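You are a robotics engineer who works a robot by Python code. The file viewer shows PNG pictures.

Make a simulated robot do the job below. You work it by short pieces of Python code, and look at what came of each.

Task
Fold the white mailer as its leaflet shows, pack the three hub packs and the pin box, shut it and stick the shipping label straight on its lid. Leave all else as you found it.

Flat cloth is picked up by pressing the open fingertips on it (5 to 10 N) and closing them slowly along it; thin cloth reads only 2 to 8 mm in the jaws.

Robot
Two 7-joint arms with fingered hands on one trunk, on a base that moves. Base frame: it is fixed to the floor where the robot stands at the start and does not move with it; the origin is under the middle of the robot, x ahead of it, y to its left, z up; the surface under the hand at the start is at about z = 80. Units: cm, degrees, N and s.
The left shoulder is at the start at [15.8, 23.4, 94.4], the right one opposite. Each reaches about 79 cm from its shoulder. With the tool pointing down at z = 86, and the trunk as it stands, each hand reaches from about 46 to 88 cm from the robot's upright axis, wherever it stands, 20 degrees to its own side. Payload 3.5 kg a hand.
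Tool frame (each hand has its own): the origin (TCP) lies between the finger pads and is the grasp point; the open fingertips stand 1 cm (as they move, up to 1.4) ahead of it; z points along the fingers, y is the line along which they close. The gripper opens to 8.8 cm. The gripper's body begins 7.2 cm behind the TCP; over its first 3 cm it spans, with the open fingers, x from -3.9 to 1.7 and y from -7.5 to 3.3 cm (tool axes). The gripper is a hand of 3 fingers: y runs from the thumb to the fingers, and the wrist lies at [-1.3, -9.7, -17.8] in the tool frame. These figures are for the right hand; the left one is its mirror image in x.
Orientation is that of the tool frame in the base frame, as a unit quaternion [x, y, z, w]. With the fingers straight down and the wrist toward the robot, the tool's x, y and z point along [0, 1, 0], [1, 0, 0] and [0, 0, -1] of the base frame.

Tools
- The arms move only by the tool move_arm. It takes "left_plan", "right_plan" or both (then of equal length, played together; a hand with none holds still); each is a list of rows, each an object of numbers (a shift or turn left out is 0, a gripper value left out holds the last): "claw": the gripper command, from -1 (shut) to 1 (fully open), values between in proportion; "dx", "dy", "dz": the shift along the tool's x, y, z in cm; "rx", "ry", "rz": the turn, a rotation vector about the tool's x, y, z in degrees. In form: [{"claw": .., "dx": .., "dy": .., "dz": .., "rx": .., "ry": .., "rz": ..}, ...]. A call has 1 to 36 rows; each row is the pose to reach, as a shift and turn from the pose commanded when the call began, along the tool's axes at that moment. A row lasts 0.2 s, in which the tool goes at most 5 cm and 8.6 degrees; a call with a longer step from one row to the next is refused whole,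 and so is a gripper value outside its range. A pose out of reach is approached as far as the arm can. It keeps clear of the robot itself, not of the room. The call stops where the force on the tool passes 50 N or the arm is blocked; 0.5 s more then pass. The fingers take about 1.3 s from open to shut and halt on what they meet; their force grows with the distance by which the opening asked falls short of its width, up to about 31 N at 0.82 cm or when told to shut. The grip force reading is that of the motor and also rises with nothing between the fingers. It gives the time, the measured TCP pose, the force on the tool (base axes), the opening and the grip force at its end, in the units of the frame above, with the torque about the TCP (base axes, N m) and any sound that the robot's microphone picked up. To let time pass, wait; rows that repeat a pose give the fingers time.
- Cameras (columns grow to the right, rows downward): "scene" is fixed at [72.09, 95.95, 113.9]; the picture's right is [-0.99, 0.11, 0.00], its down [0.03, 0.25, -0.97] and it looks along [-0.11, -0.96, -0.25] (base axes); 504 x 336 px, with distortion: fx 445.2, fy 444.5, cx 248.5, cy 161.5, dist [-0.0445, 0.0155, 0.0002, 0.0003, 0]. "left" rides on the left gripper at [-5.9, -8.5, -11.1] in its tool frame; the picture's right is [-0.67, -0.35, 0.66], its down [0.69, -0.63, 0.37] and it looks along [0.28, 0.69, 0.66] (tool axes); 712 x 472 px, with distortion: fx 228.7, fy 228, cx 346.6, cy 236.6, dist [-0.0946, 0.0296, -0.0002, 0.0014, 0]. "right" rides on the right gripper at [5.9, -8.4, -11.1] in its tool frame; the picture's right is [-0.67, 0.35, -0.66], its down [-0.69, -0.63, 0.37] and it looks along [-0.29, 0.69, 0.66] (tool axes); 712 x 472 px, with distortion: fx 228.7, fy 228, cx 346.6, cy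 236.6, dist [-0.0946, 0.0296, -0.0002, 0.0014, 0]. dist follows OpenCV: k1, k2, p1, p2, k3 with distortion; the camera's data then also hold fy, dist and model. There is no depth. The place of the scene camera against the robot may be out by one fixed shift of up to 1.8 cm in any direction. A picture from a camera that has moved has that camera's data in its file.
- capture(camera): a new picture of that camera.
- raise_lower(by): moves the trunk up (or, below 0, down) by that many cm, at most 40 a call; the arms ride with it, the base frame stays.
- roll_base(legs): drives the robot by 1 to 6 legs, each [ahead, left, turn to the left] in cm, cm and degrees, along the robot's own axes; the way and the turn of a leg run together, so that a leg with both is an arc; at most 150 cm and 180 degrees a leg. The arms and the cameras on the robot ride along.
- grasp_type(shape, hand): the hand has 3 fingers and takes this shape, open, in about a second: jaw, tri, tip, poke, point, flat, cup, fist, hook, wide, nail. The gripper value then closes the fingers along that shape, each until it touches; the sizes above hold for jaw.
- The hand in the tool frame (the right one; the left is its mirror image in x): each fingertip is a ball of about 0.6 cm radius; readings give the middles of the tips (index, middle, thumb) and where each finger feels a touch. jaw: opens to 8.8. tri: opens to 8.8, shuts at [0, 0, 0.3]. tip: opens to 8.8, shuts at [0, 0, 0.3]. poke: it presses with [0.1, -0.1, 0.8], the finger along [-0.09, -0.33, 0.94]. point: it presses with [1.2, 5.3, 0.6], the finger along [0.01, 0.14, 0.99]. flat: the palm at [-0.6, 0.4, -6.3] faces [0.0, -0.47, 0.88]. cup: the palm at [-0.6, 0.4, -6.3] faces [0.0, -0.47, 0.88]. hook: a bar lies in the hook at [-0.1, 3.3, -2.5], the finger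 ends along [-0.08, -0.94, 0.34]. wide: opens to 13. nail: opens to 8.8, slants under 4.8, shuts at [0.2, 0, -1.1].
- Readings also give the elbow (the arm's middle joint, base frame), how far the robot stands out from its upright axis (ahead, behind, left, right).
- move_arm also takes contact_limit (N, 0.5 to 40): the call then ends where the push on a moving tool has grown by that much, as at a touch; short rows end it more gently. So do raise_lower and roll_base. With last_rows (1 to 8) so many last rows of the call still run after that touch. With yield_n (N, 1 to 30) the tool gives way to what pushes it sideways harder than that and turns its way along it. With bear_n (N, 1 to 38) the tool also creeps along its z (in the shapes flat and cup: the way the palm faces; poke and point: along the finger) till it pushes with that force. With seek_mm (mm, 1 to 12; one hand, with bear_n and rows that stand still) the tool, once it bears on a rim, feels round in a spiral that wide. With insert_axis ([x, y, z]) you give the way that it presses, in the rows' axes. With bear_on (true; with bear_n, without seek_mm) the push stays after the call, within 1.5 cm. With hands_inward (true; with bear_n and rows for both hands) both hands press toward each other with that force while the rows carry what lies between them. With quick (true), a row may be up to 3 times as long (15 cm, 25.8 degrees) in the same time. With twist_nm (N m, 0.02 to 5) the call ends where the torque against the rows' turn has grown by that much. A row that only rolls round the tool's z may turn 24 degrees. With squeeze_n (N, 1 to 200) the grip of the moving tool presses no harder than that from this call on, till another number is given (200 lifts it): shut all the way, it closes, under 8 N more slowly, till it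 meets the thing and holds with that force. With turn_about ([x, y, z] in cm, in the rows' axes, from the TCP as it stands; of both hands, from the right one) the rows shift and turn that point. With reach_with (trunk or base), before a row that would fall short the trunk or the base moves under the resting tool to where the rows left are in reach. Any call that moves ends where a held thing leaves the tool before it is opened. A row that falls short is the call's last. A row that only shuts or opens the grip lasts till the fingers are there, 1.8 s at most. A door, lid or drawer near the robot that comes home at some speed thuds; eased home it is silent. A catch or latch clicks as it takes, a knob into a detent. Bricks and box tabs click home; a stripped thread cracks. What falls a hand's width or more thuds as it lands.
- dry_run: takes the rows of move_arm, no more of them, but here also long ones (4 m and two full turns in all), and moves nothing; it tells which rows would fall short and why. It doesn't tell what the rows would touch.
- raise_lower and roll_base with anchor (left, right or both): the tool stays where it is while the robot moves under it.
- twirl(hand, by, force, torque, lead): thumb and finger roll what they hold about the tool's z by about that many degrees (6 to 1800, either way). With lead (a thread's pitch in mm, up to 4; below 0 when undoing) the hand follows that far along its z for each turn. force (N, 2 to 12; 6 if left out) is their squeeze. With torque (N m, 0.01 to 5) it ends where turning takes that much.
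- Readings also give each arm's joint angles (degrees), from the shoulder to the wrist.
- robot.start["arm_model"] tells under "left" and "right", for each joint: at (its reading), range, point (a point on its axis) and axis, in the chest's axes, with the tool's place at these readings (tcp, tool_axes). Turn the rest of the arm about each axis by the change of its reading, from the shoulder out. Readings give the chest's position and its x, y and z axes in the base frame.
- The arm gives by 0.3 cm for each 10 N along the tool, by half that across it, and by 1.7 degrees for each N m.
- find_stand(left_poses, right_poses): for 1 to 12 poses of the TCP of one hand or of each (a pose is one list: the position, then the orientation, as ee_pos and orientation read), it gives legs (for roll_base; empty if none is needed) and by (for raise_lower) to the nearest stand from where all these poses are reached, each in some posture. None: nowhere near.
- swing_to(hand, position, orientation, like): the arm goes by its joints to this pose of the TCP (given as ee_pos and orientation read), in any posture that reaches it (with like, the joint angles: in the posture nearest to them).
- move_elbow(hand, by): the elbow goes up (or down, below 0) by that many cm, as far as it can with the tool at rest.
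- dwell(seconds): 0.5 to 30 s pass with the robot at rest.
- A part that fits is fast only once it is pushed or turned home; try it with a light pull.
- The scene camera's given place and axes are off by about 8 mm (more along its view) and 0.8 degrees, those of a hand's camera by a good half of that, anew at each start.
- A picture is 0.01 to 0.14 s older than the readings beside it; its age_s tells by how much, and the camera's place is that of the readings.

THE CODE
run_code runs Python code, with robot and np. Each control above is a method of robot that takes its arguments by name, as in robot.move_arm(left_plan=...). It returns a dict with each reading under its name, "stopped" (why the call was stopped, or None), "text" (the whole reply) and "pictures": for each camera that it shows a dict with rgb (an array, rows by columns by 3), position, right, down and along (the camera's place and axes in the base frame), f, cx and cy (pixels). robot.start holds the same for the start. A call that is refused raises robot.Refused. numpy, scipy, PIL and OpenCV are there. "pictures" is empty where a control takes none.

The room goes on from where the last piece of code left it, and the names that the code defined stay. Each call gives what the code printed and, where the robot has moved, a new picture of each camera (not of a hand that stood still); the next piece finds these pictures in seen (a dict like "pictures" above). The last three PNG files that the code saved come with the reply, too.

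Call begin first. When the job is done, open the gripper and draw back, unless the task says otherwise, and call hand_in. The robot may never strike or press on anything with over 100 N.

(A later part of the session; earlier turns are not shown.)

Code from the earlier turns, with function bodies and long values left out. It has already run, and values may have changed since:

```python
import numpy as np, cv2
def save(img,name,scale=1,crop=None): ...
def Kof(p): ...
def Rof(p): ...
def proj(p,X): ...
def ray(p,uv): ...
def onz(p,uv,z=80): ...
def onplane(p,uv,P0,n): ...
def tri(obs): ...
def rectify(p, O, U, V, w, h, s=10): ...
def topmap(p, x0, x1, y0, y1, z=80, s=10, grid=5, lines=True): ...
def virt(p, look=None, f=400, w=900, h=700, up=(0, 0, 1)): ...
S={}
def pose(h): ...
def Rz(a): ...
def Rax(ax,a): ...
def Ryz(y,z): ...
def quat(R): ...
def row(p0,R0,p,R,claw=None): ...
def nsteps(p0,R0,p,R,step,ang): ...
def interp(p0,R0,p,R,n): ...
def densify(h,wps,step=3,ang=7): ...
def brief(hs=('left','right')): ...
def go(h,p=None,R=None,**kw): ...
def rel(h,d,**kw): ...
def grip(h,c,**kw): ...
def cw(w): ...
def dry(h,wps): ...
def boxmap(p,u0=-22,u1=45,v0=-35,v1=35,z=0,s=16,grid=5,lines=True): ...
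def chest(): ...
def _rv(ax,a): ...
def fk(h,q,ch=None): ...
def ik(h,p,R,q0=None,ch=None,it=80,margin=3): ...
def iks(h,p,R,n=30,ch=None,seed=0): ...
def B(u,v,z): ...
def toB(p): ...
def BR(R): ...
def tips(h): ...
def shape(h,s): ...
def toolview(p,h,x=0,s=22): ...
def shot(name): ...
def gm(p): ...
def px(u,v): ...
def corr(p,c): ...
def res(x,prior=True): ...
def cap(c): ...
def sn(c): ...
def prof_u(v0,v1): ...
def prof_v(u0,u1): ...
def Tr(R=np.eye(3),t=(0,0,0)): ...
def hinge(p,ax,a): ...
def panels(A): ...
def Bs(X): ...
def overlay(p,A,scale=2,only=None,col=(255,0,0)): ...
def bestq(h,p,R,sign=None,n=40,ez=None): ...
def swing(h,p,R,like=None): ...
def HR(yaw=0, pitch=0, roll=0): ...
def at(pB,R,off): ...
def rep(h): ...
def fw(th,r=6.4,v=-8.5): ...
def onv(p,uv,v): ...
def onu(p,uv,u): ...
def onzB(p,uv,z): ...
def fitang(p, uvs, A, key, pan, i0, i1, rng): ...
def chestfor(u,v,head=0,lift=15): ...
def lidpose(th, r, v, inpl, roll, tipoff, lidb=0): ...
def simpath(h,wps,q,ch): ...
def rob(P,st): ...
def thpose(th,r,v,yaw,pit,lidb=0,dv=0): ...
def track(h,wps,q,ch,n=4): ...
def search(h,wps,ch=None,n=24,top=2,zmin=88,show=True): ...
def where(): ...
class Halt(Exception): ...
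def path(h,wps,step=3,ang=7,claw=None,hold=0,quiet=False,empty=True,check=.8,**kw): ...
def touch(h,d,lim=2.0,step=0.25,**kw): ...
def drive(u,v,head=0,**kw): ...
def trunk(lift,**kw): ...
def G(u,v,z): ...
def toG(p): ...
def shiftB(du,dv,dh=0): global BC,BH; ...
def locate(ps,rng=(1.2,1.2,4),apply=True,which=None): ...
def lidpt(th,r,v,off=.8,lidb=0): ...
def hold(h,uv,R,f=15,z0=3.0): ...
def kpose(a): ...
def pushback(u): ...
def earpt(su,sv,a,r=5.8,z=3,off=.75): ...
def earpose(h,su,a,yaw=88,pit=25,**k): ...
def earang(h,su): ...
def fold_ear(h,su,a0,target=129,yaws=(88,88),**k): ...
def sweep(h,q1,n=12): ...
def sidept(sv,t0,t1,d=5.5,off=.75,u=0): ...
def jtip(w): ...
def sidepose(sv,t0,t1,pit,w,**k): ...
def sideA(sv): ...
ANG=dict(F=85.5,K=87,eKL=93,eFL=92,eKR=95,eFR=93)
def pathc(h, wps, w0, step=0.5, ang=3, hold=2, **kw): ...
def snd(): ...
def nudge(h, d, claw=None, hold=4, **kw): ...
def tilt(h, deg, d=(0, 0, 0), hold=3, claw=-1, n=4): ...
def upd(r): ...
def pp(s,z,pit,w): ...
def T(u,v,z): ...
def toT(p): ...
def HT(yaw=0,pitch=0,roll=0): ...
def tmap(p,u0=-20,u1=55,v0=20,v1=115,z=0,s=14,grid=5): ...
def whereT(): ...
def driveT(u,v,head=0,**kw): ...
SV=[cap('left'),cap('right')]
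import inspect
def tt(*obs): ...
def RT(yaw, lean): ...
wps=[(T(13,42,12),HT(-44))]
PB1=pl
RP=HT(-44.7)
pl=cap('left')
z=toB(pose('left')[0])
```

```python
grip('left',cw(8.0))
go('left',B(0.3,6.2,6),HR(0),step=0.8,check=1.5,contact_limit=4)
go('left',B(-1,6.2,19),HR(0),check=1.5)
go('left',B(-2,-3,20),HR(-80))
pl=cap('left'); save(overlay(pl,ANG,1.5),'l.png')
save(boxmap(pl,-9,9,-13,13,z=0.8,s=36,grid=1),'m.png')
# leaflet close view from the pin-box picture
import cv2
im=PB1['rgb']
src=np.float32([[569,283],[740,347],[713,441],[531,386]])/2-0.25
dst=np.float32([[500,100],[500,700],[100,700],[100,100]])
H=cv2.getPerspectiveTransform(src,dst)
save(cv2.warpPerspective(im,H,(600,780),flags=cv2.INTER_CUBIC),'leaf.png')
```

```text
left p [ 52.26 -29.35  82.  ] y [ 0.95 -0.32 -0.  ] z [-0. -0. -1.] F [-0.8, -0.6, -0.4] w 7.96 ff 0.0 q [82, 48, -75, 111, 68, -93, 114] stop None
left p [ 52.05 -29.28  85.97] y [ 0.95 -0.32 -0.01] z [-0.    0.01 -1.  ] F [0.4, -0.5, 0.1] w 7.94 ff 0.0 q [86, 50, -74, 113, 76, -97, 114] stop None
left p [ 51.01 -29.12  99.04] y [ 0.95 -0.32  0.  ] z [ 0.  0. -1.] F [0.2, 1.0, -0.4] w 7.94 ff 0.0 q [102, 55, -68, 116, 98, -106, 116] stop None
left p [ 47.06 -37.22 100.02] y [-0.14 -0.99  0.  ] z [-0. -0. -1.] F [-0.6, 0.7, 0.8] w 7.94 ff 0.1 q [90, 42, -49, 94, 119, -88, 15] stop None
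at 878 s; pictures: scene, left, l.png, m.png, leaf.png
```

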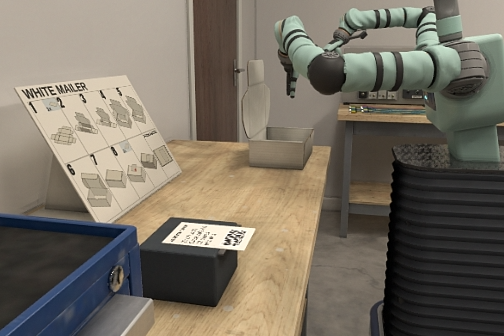

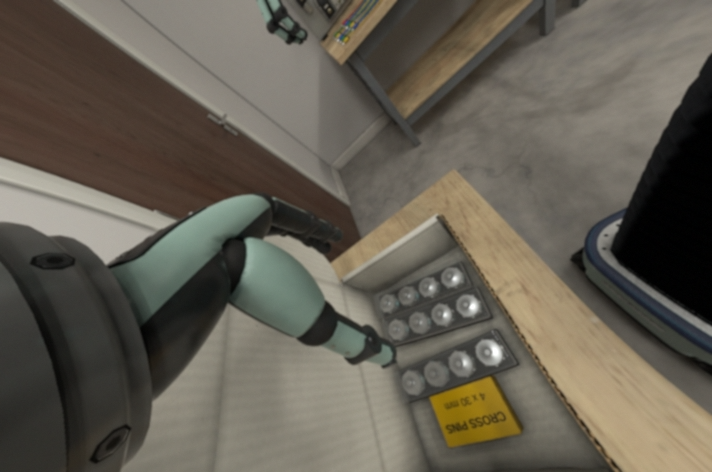

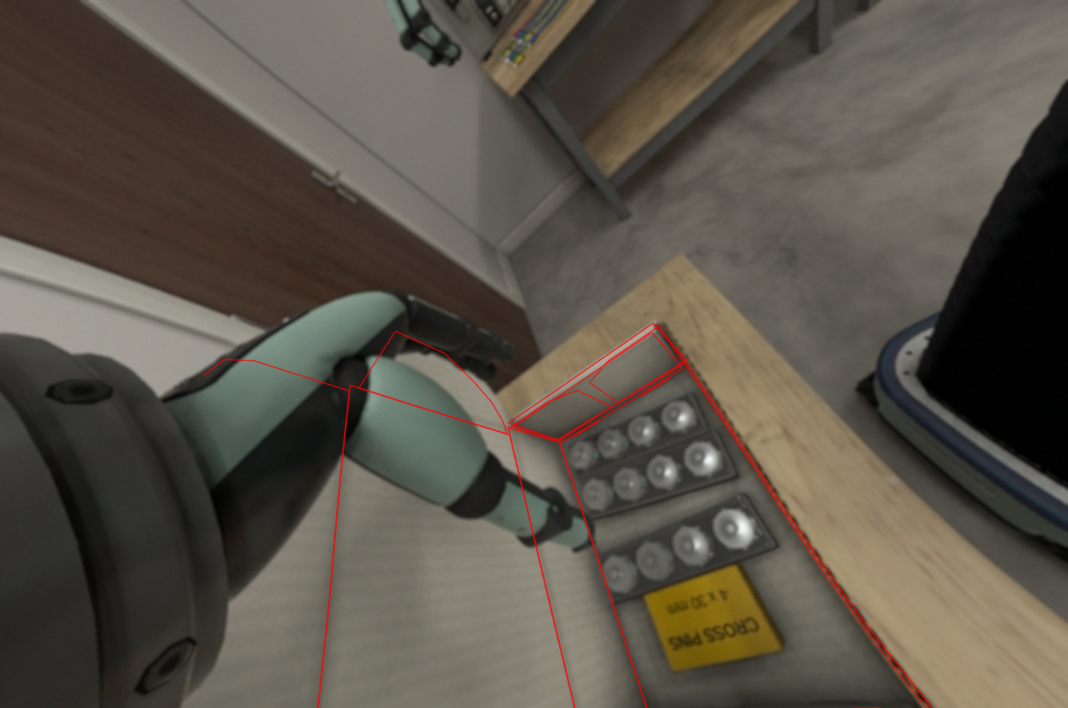

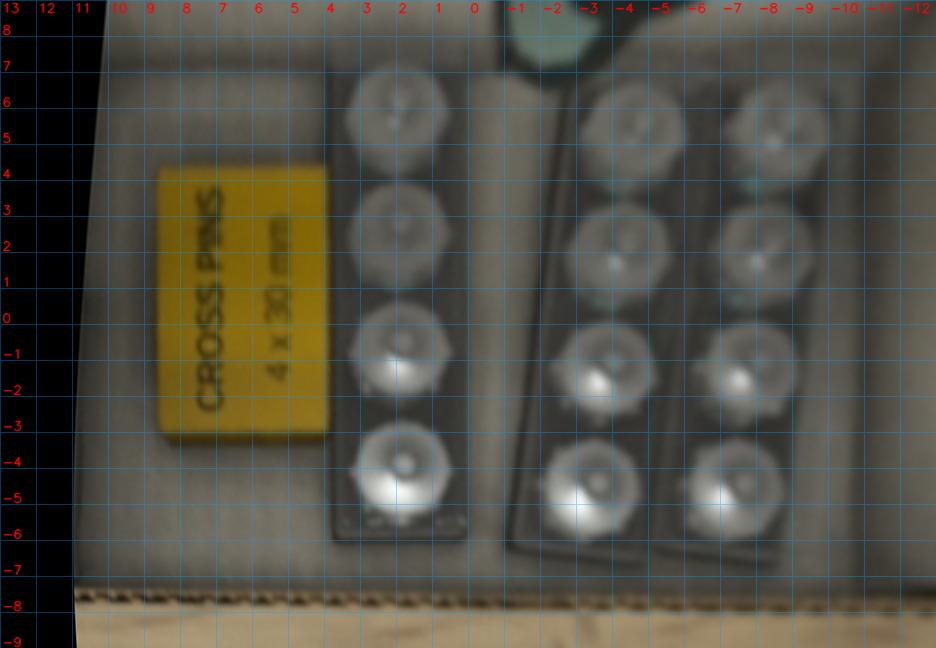

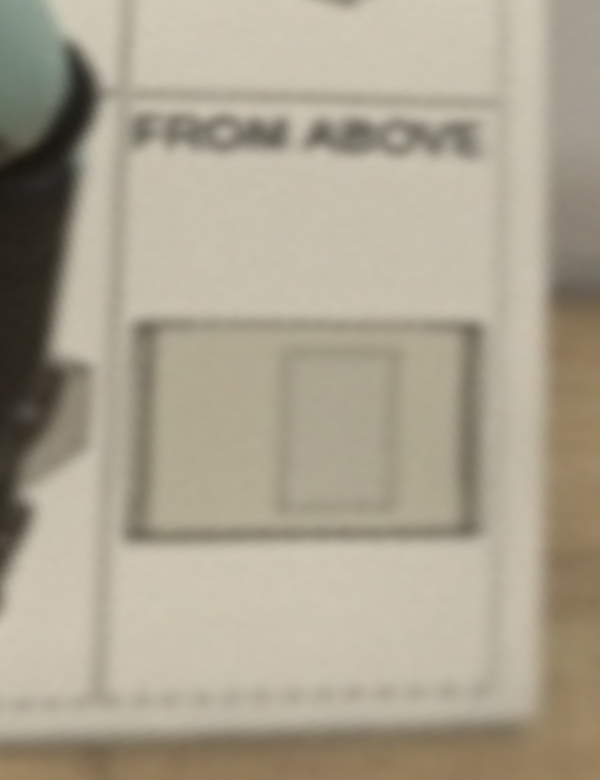

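```python
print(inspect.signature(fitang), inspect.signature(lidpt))
P=panels(ANG)
print(type(P), list(P.keys()) if isinstance(P,dict) else len(P))
for k in ('lid','tuck','dL'):
    print(k, np.array([toB(x) for x in P[k]]).round(2) if np.abs(np.array(P[k])[:,2]).min()>70 else np.array(P[k]).round(2))
print(HR(0,30,0).round(2)); print(HR(-90,55,0).round(2)); print(HR(0,0,20).round(2))
print([ (j['range']) for j in robot.start['arm_model']['left']['joints']] if 'joints' in robot.start['arm_model']['left'] else robot.start['arm_model']['left'].keys())
```

```text
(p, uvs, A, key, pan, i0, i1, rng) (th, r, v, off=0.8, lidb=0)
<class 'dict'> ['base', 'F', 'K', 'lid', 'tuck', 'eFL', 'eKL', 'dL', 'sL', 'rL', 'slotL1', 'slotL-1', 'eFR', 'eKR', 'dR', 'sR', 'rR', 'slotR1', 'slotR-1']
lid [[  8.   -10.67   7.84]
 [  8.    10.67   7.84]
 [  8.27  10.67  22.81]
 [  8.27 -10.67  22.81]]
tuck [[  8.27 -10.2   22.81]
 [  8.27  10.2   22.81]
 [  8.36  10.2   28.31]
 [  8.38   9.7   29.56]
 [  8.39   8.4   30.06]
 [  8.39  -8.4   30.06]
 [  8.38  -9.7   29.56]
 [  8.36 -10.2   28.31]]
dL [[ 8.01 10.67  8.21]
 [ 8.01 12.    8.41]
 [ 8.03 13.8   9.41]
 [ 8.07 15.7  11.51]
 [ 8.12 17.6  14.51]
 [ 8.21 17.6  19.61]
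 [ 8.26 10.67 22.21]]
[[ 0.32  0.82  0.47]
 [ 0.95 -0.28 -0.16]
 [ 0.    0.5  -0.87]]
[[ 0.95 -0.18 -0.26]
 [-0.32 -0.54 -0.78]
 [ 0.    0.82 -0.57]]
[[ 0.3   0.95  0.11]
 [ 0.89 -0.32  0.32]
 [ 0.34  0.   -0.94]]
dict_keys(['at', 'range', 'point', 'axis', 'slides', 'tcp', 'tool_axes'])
at 878 s; pictures: none, as the robot has not moved
```

```python
print(robot.start['arm_model']['left']['range'])
TIPC={'left':np.array([[-0.5,0.6,0.3],[0.9,0.6,0.3],[0,-0.7,0.3]]),'right':np.array([[0.5,0.6,0.3],[-0.9,0.6,0.3],[0,-0.7,0.3]])}
def dB(x): return B(*x)-B(0,0,0)
def dustpose(h,phi,R,uc=8.15,s=9.2,w=5.7,gap=0.0):
    sg=1 if h=='left' else -1
    f=np.radians(phi)
    c=B(uc,sg*10.67,7.84+s)
    e=dB((-np.sin(f),sg*np.cos(f),0)); n=dB((np.cos(f),sg*np.sin(f),0))
    tp=TIPC[h]@R.T
    d=tp@n; wt=np.exp(-(d-d.min())/0.25); wt/=wt.sum()
    tc=wt@tp
    p=c+e*(w-tc@e)+n*(0.78+gap-d.min())+np.array([0,0,-tc[2]])
    return p
for lift,su,sv in [(18,-48,6),(18,-48,12),(24,-46,8)]:
    ch=chestfor(su,sv,0,lift); print('---',lift,su,sv)
    print('brace'); search('right',[(B(8.3,7.5,33),HR(0,0,15)),(B(8.3,7.5,24),HR(0,0,15))],ch=ch,n=8,top=2)
    for yaw,pit in [(-75,55),(-75,40),(-60,50)]:
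        R=HR(yaw,pit); print('push',yaw,pit)
        search('left',[(dustpose('left',a,R),R) for a in (0,30,60,90,130)],ch=ch,n=8,top=2)
```

```text
[[-66.0, 170.0], [-23.0, 147.0], [-147.0, 147.0], [2.0, 144.0], [-164.0, 164.0], [-164.0, 164.0], [-172.0, 172.0]]
--- 18 -48 6
brace
  cost 2.24 [77, -16, 12, 88, 109, 147, 143] [62, -17, 5, 92, 122, 131, 155] [62, -17, 5, 92, 122, 131, 155] elbow [-17.  -3.  26.] [-20.  -4.  20.]
  cost 0.54 [83, 21, -30, 88, 87, -127, 107] [71, 20, -33, 93, 74, -117, 102] [71, 20, -33, 93, 74, -117, 102] elbow [-11. -19.  32.] [-13. -20.  26.]
push -75 55
  cost 0.08 [60, 55, -64, 75, -9, 54, 53] [54, 60, -62, 91, -5, 42, 53] [55, 53, -62, 96, -3, 29, 55] elbow [-20.  49.  27.] [-21.  49.  25.]
  cost 0.83 [41, 31, -13, 74, 142, -72, -58] [32, 32, -14, 90, 135, -63, -54] [33, 27, -20, 95, 124, -53, -52] elbow [-23.  42.  16.] [-26.  41.  12.]
push -75 40
  cost 1.11 [102, 54, -127, 80, 36, 57, 30] [103, 61, -125, 96, 43, 47, 23] [101, 55, -117, 101, 57, 35, 16] elbow [-15.  44.  42.] [-15.  44.  42.]
  cost 0.59 [46, 37, -20, 79, 130, -70, -44] [39, 40, -21, 95, 124, -62, -38] [41, 35, -27, 100, 110, -54, -30] elbow [-21.  44.  19.] [-23.  44.  16.]
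push -60 50
  cost 1.08 [61, 63, -68, 93, 18, 23, 46] [51, 64, -60, 107, 22, 13, 41] [49, 53, -56, 109, 24, -1, 41] elbow [-22.  51.  29.] [-22.  49.  23.]
  cost 0.51 [34, 32, -12, 92, 114, -50, -43] [26, 34, -14, 105, 106, -45, -37] [29, 28, -22, 108, 87, -39, -25] elbow [-26.  43.  14.] [-28.  41.  11.]
--- 18 -48 12
brace
  cost 2.18 [76, -15, 19, 94, 99, 156, 125] [61, -17, 13, 99, 116, 136, 141] [61, -17, 13, 99, 116, 136, 141] elbow [-16.   2.  25.] [-20.   1.  19.]
  cost 0.47 [81, 34, -32, 95, 93, -121, 104] [69, 32, -34, 99, 80, -113, 100] [69, 32, -34, 99, 80, -113, 100] elbow [-12. -19.  33.] [-14. -20.  27.]
push -75 55
  cost 1.15 [66, 50, -71, 77, 0, 45, 50] [60, 54, -68, 92, 5, 33, 48] [61, 45, -67, 95, 7, 21, 49] elbow [-17.  52.  28.] [-18.  51.  24.]
  cost 0.67 [43, 26, -17, 75, 135, -64, -58] [35, 28, -20, 91, 128, -55, -54] [37, 22, -26, 94, 116, -46, -51] elbow [-22.  45.  15.] [-24.  44.  12.]
push -75 40
  cost 1.09 [104, 48, -127, 81, 46, 52, 27] [104, 53, -123, 96, 55, 41, 18] [101, 47, -114, 98, 70, 31, 9] elbow [-14.  47.  43.] [-13.  46.  42.]
  cost 0.46 [49, 32, -24, 80, 122, -63, -41] [42, 35, -26, 96, 114, -56, -33] [46, 29, -33, 97, 100, -49, -25] elbow [-20.  47.  18.] [-21.  46.  16.]
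push -60 50
  cost 1.07 [63, 55, -68, 94, 28, 14, 38] [52, 55, -58, 107, 30, 2, 35] [50, 42, -54, 107, 29, -11, 35] elbow [-19.  55.  28.] [-21.  51.  20.]
  cost 0.39 [37, 28, -19, 93, 104, -43, -39] [31, 30, -22, 106, 92, -38, -29] [33, 20, -27, 106, 73, -38, -17] elbow [-24.  47.  14.] [-27.  43.  11.]
--- 24 -46 8
brace
  cost 2.35 [60, -19, 11, 91, 119, 132, 149] [46, -17, 2, 91, 132, 116, 162] [46, -17, 2, 91, 132, 116, 162] elbow [-20.  -2.  28.] [-23.  -4.  23.]
  cost 0.55 [63, 13, -23, 91, 71, -124, 96] [53, 14, -29, 92, 59, -109, 88] [53, 14, -29, 92, 59, -109, 88] elbow [-15. -16.  32.] [-17. -17.  27.]
push -75 55
  cost 0.13 [54, 42, -68, 59, -11, 61, 44] [47, 48, -66, 78, -7, 48, 44] [47, 41, -66, 83, -5, 36, 45] elbow [-19.  46.  31.] [-21.  47.  28.]
  cost 0.85 [37, 22, -15, 58, 143, -76, -70] [27, 24, -17, 77, 137, -67, -66] [26, 18, -22, 81, 128, -58, -66] elbow [-23.  40.  22.] [-28.  39.  18.]
push -75 40
  cost 1.33 [66, 48, -85, 68, -5, 48, 54] [63, 54, -83, 86, -1, 34, 54] [63, 47, -82, 89, 3, 22, 56] elbow [-17.  47.  37.] [-18.  47.  35.]
  cost 0.55 [40, 28, -21, 67, 129, -71, -55] [31, 30, -23, 84, 122, -63, -49] [32, 25, -29, 88, 110, -55, -44] elbow [-22.  42.  24.] [-25.  42.  20.]
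push -60 50
  cost 1.10 [51, 50, -69, 81, 14, 29, 39] [42, 52, -63, 95, 17, 19, 35] [41, 42, -60, 97, 19, 6, 33] elbow [-22.  50.  32.] [-24.  48.  26.]
  cost 0.51 [28, 24, -16, 80, 119, -51, -60] [19, 26, -19, 94, 111, -44, -55] [21, 20, -26, 96, 97, -36, -48] elbow [-27.  42.  19.] [-31.  40.  17.]
at 878 s; pictures: none, as the robot has not moved
```

```python
go('left',B(-6,22,22),HR(-70))
trunk(20,contact_limit=8)
drive(-51,7,0)
print(where(),toB(pose('left')[0]),toB(pose('right')[0]))
RPu=HR(-75,40)
wl=[(B(-2,26,22),HR(-75,30)),(B(1,26,19),RPu)]
print(dry('left',wl)); 
RB=HR(0,0,15)
wr=[(B(-3,-12,36),HR(15,0,5)),(B(8.3,5,34.5),RB)]
print(dry('right',wr))
```

```text
left p [ 51.26 -12.21 101.81] y [ 0.01 -1.    0.  ] z [ 0. -0. -1.] F [-0.3, -0.1, 0.6] w 7.94 ff 0.0 q [66, 82, -29, 109, 141, -90, 0] stop None
trunk [-25.0, 20.5] None
base [-50.55   6.98  -0.5 ] None
[-50.55   6.98  -0.5 ] [-2.83236072 30.81062145 30.04      ] [ -9.04357607 -29.27784836  34.02      ]
every row is in reach
left fingertips at the last pose, as now bent (base frame): [[58.5, -14.4, 101.6], [59.9, -14.6, 101.6], [59.4, -7.4, 95.8]]
every row is in reach
right fingertips at the last pose, as now bent (base frame): [[62.3, -33.3, 114.5], [61.8, -34.6, 114.1], [56.5, -31.9, 114.4]]
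at 888 s; pictures: scene, right, left
```

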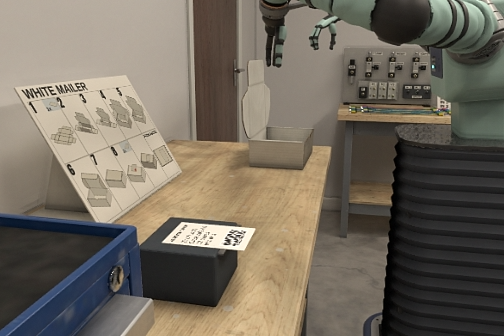

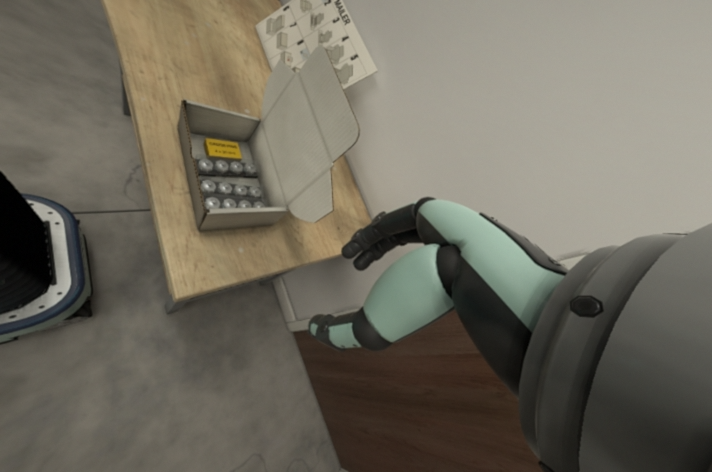

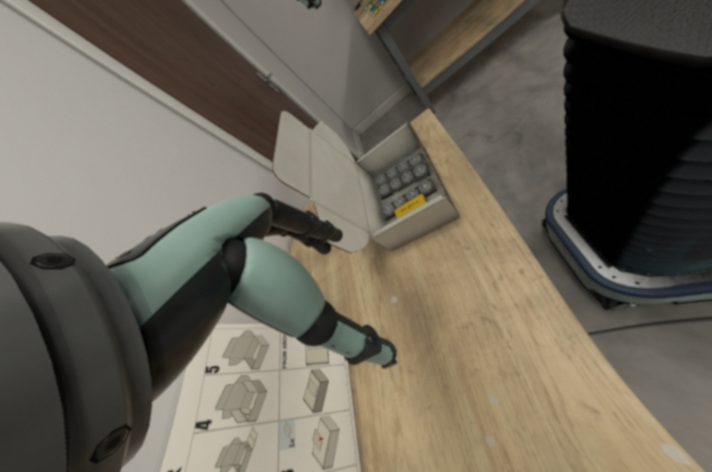

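```python
path('left',wl,claw=-1)
path('right',wr,claw=cw(4.0))
pl=cap('left'); pr=cap('right')
save(overlay(pl,ANG,2),'l.png'); save(overlay(pr,ANG,1.5),'r.png')
print(toB(np.array(S['left_elbow'])),toB(np.array(S['right_elbow'])))
```

```text
left p [ 59.23 -10.62  98.93] y [-0.05 -0.76  0.65] z [-0.05 -0.64 -0.76] F [0.5, 0.4, -0.2] w 3.07 ff 0.1 q [34, 52, -16, 90, 143, -70, -47] stop None
right p [ 59.39 -33.13 114.59] y [ 0.95 -0.32  0.  ] z [ 0.08  0.25 -0.97] F [0.5, -0.4, 0.0] w 4.05 ff 0.1 q [96, 41, -56, 86, 95, -96, 98] stop None
[-30.01376243  52.54707012  21.51      ] [-15.44398721 -24.83715728  42.64      ]
at 895 s; pictures: scene, right, left, l.png, r.png
```

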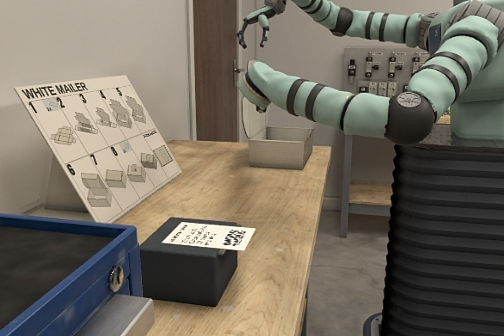

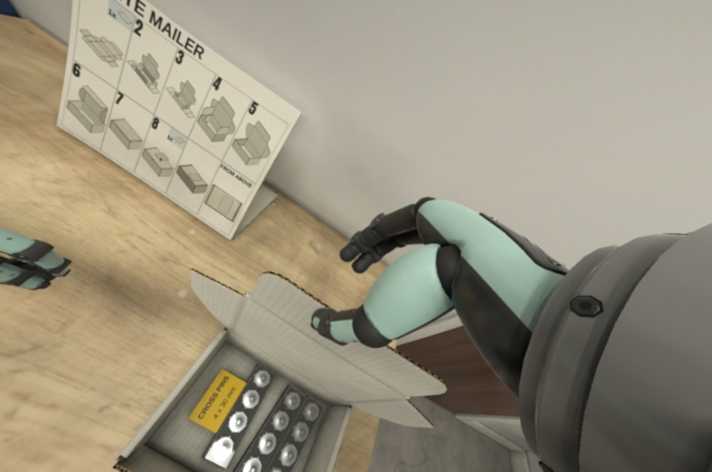

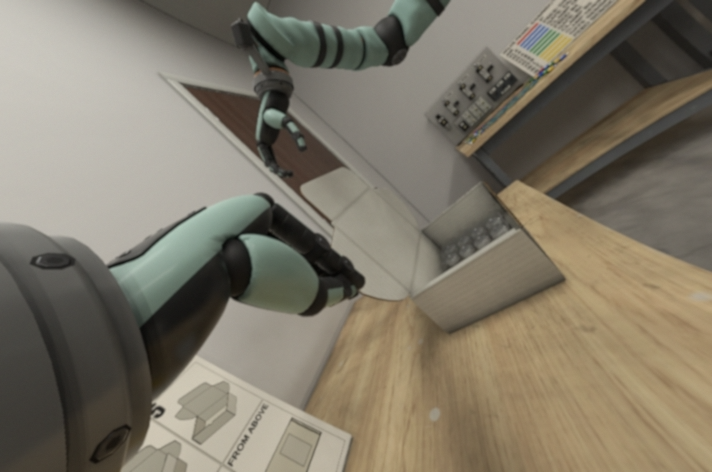

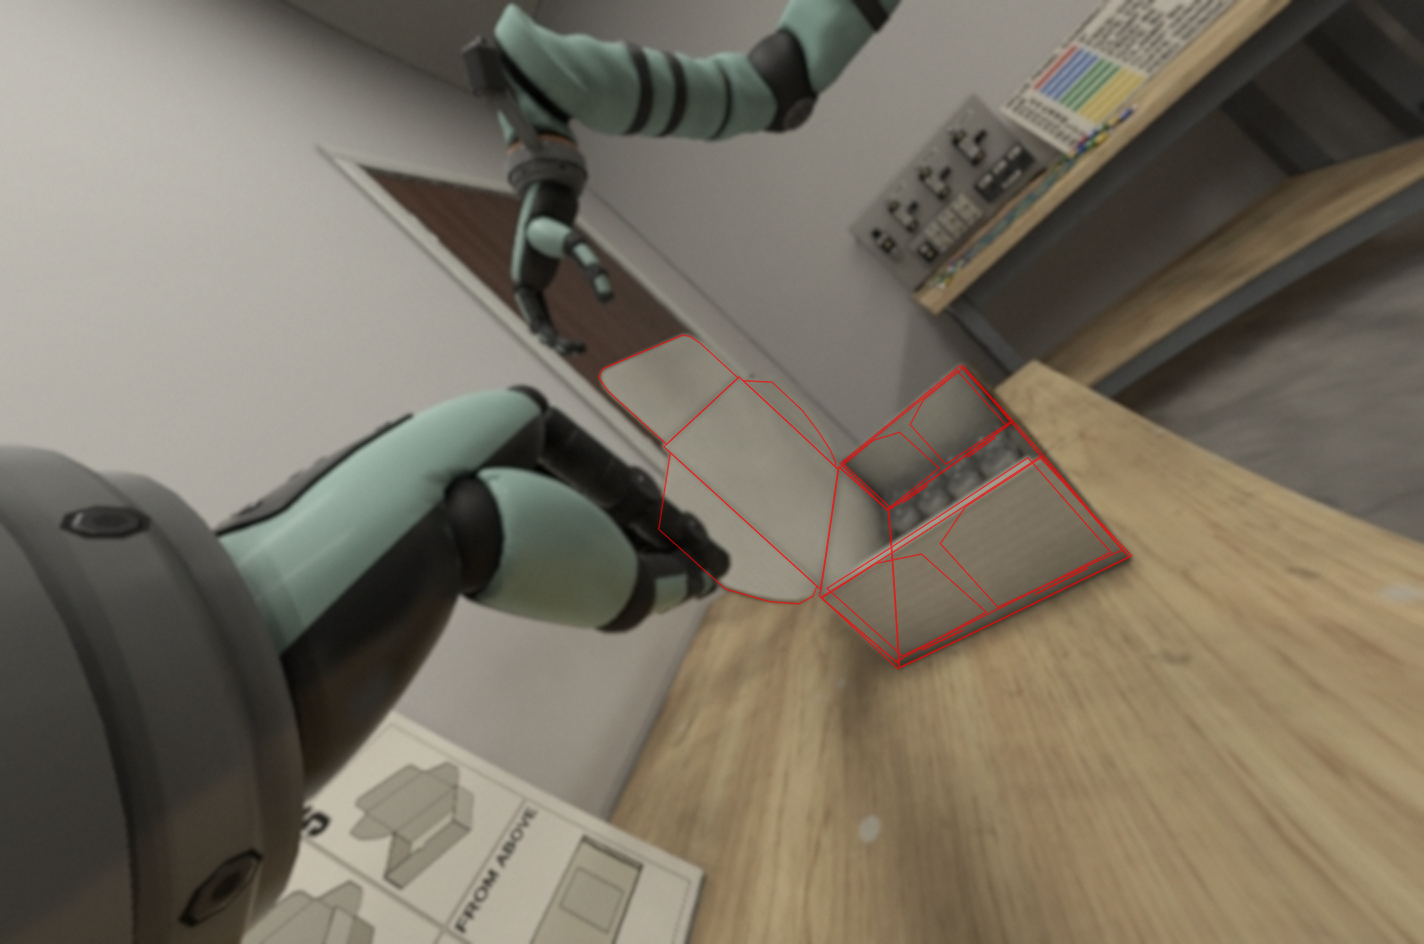

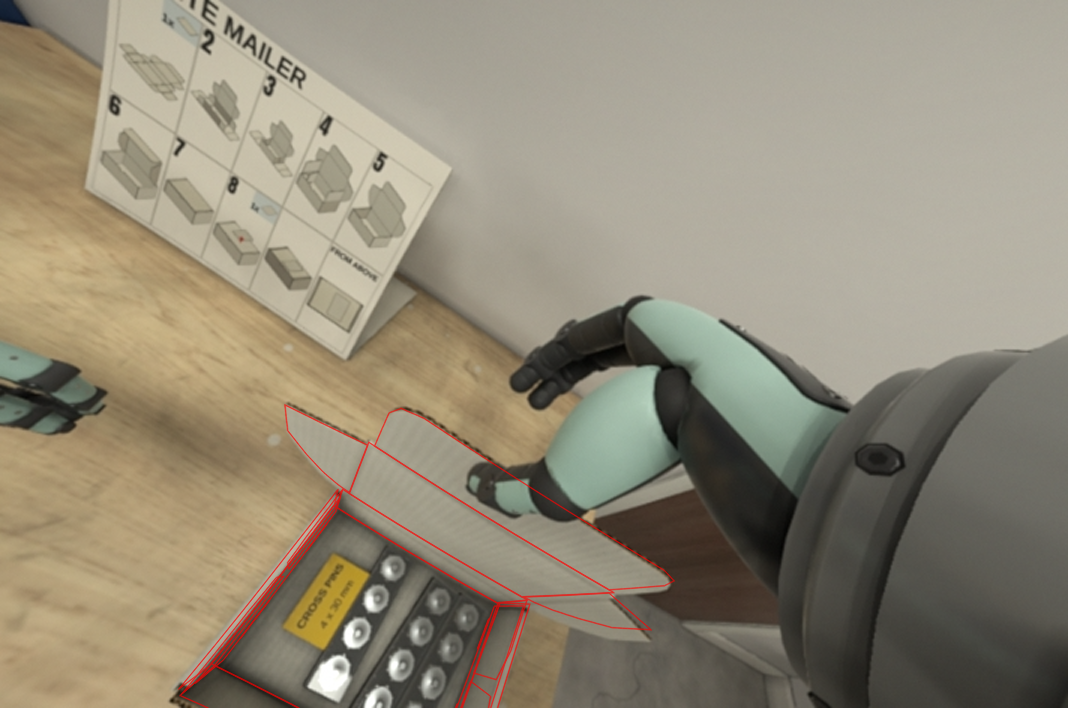

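```python
go('right',B(8.35,5.6,31.5),RB,step=1.5)
try: go('right',B(8.35,7.3,24.8),RB,step=0.5,contact_limit=2.5)
except Halt as e: print('halt',e)
print(toB(pose('right')[0]))
grip('right',-1,squeeze_n=26)
print(S['right_touch'])
pl=cap('left'); save(overlay(pl,ANG,2),'l.png')
```

```text
right p [ 59.6  -32.42 111.47] y [ 0.95 -0.32 -0.  ] z [ 0.08  0.25 -0.97] F [0.2, 0.3, 0.2] w 4.05 ff 0.1 q [93, 40, -57, 87, 91, -94, 99] stop None
right p [ 60.36 -30.82 104.82] y [ 0.95 -0.32 -0.  ] z [ 0.08  0.24 -0.97] F [0.2, -0.2, 0.8] w 4.05 ff 0.1 q [87, 36, -60, 88, 82, -88, 101] stop None
[ 8.49808661  7.39118586 24.82      ]
right p [ 60.36 -30.81 104.82] y [ 0.95 -0.32 -0.  ] z [ 0.08  0.24 -0.97] F [-0.5, 0.3, 0.0] w 0.0 ff 25.7 q [87, 36, -60, 88, 82, -88, 101] stop None
[[0.44, -0.17, 0.31], [-1.07, -0.15, 0.28], [-0.02, -0.58, 0.21]]
at 903 s; pictures: scene, right, l.png
```

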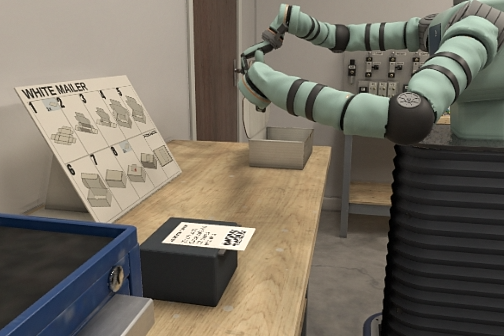

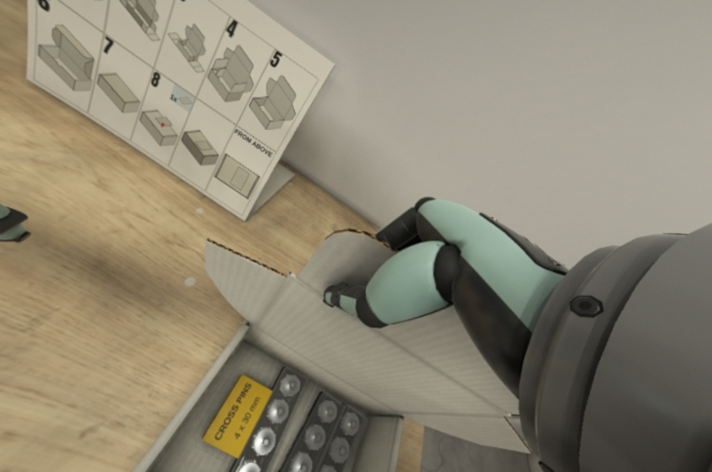

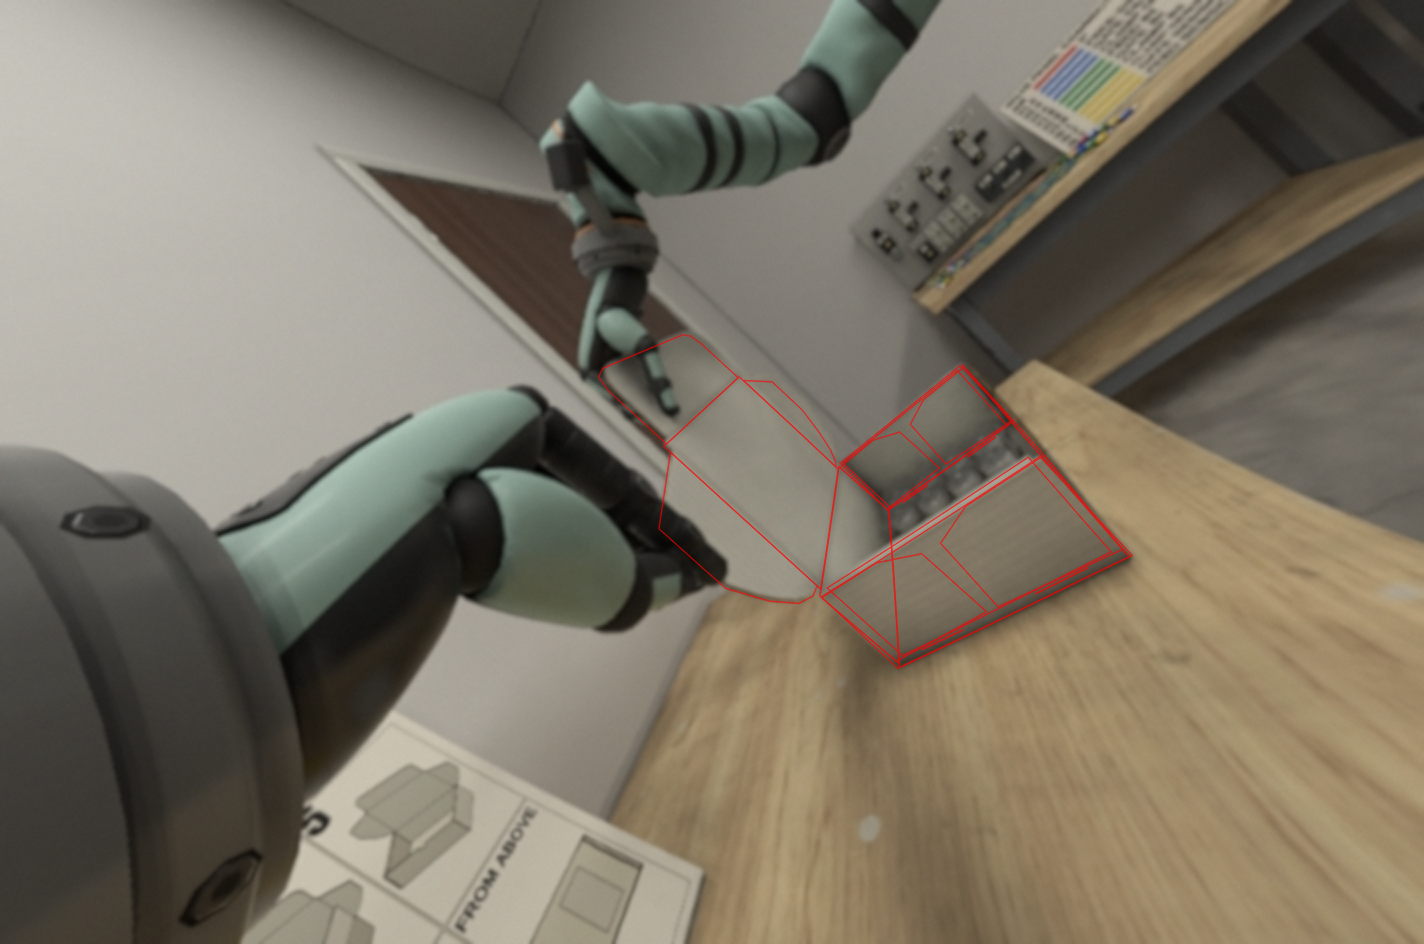

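```python
nudge('right',(0,0,-0.3))
print(S['right_mean force'])
p0=dustpose('left',0,RPu,gap=1.2); print(toB(p0))
path('left',[(p0+dB((0,5,0)),RPu),(p0,RPu)],step=1.2,contact_limit=4)
print(tips('left'))
path('left',[(dustpose('left',a,RPu),RPu) for a in (0,10,20,30,45)],step=0.6,hold=3)
print(S['left_mean force'],S['right_mean force'])
A=dict(ANG); A['dL']=45
save(overlay(cap('right'),A,2),'r.png'); save(overlay(cap('left'),A,1.5),'l.png')
```

```text
right tips(B) [[8.52, 7.91, 24.51], [8.56, 6.37, 24.07], [7.61, 7.39, 24.47]] F(B) [0.5 1.6 3.4] touch ['right_touch: [[0.51, -0.21, 0.24], [-1.08, -0.22, 0.34], [0.04, -0.46, 0.22]]']
   w 0.0 ff 26.5 [] None
[0.82, 0.45, 2.74]
[10.44409308 16.81423393 17.12476418]
left p [ 65.07 -22.75  97.24] y [-0.05 -0.76  0.64] z [-0.04 -0.64 -0.77] F [0.2, -0.7, 0.8] w 0.01 ff 12.2 q [54, 35, -26, 66, 135, -68, -52] stop None
[[ 64.71740633 -22.63003394  96.93555649]
 [ 66.00668336 -23.46637281  97.19168548]
 [ 65.56364    -22.86291251  97.3615332 ]]
left p [ 60.07 -21.56  96.99] y [-0.05 -0.77  0.64] z [-0.04 -0.64 -0.77] F [1.1, 0.4, 1.2] w 0.01 ff 11.7 q [45, 40, -26, 84, 130, -61, -46] stop None
[1.59, 0.84, 1.29] [-1.1, 0.12, 3.11]
at 915 s; pictures: scene, left, r.png, l.png
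```

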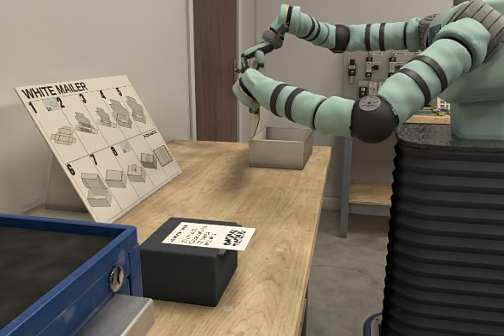

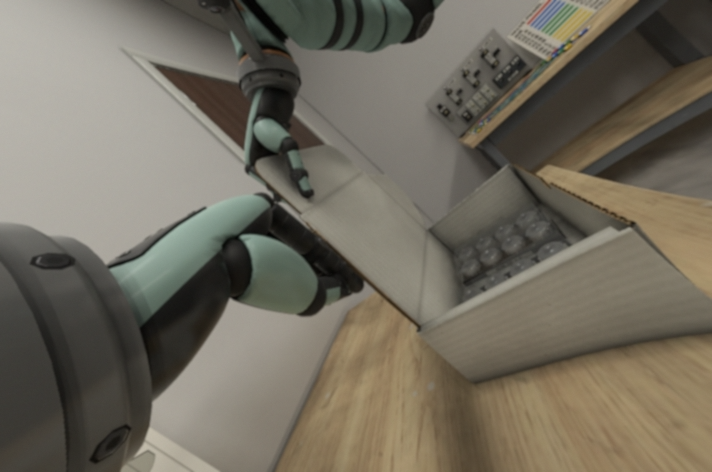

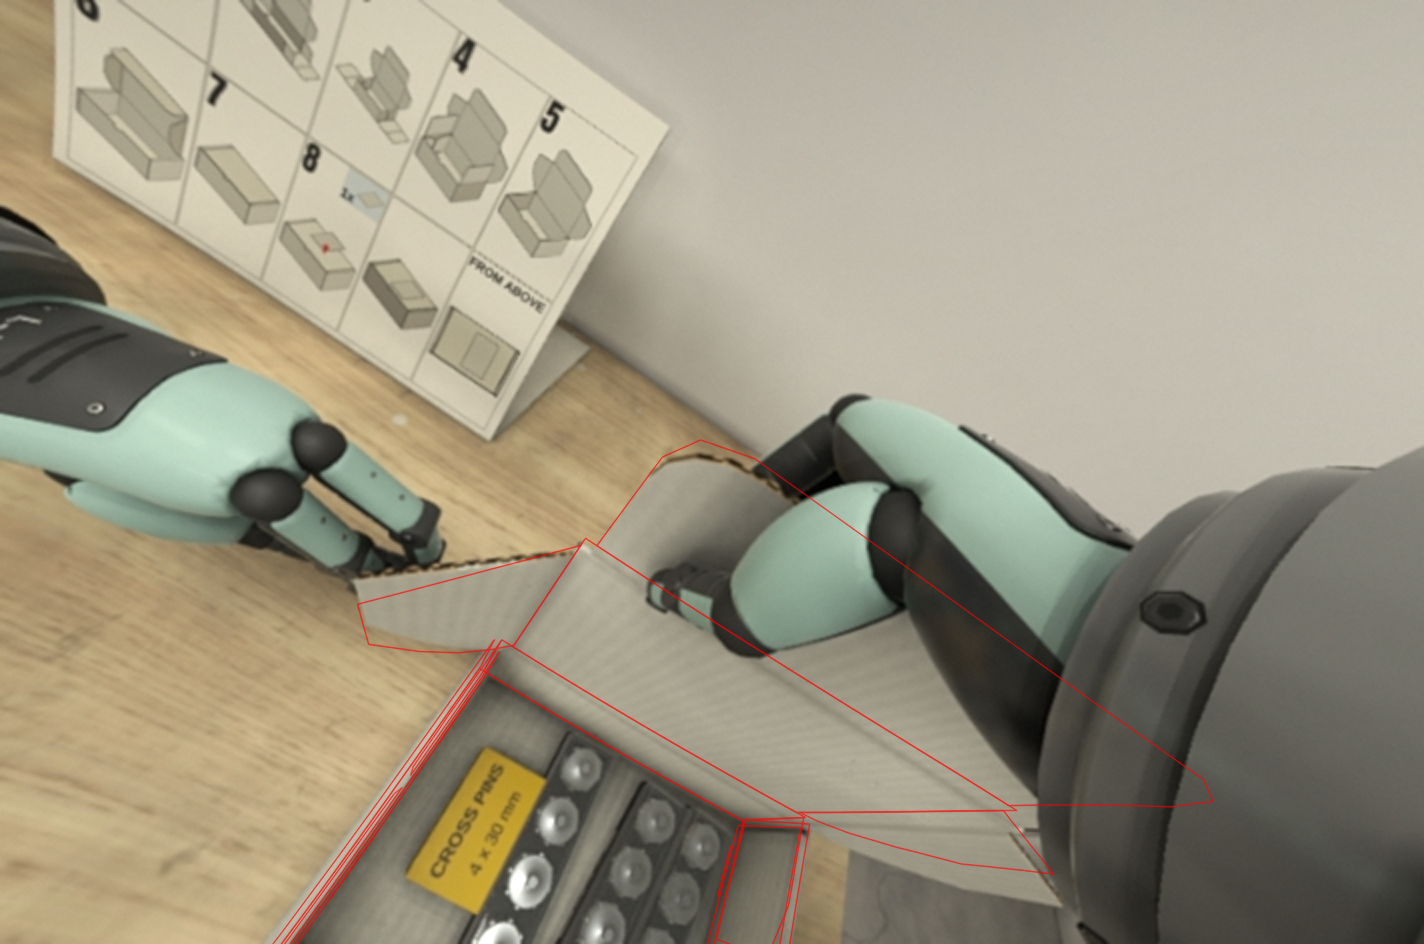

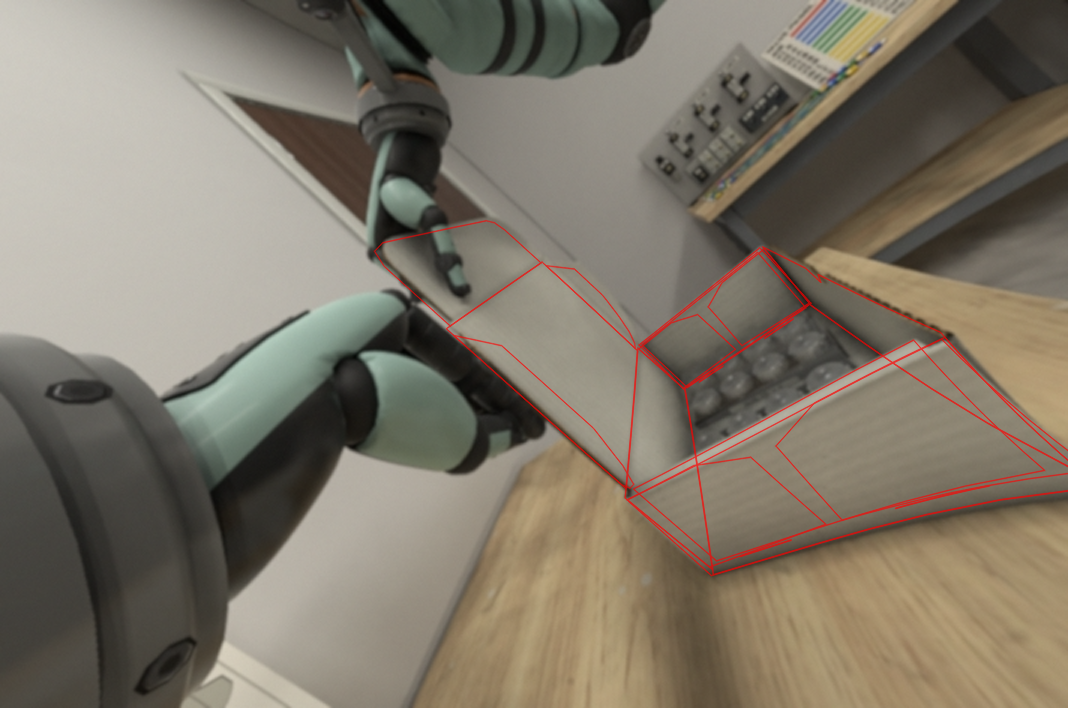

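```python
p,R=pose('left'); TIPC['left']=(tips('left')-p)@R; print(TIPC['left'].round(2))
path('left',[(dustpose('left',a,RPu),RPu) for a in (50,60,70,80,90)],step=0.6,hold=3)
print(S['left_mean force'],S['right_mean force'])
path('left',[(dustpose('left',a,RPu),RPu) for a in (100,110,120)],step=0.6,hold=3)
print(S['left_mean force'],S['right_mean force'])
A['dL']=120
pr=cap('right')
save(overlay(pr,A,2),'r.png'); save(overlay(cap('left'),A,1.5),'l.png')
save(boxmap(pr,-3,12,2,20,z=19.6,s=40,grid=1,lines=False),'m.png')
```

```text
[[-0.36 -0.27  0.17]
 [ 0.98  0.47  0.46]
 [ 0.5   0.14 -0.04]]
left p [ 55.08 -24.55  97.  ] y [-0.05 -0.76  0.65] z [-0.04 -0.64 -0.76] F [0.4, 1.8, 0.7] w 0.01 ff 11.8 q [42, 40, -30, 95, 120, -52, -40] stop None
[0.62, 1.79, -0.4] [0.08, -0.02, 3.11]
left p [ 54.58 -27.18  97.14] y [-0.05 -0.76  0.65] z [-0.04 -0.64 -0.76] F [-0.4, 1.4, -0.7] w 0.01 ff 11.9 q [45, 37, -32, 94, 116, -49, -38] stop None
[0.31, 2.13, -0.15] [0.58, -0.13, 2.5]
at 920 s; pictures: scene, left, r.png, l.png, m.png
```

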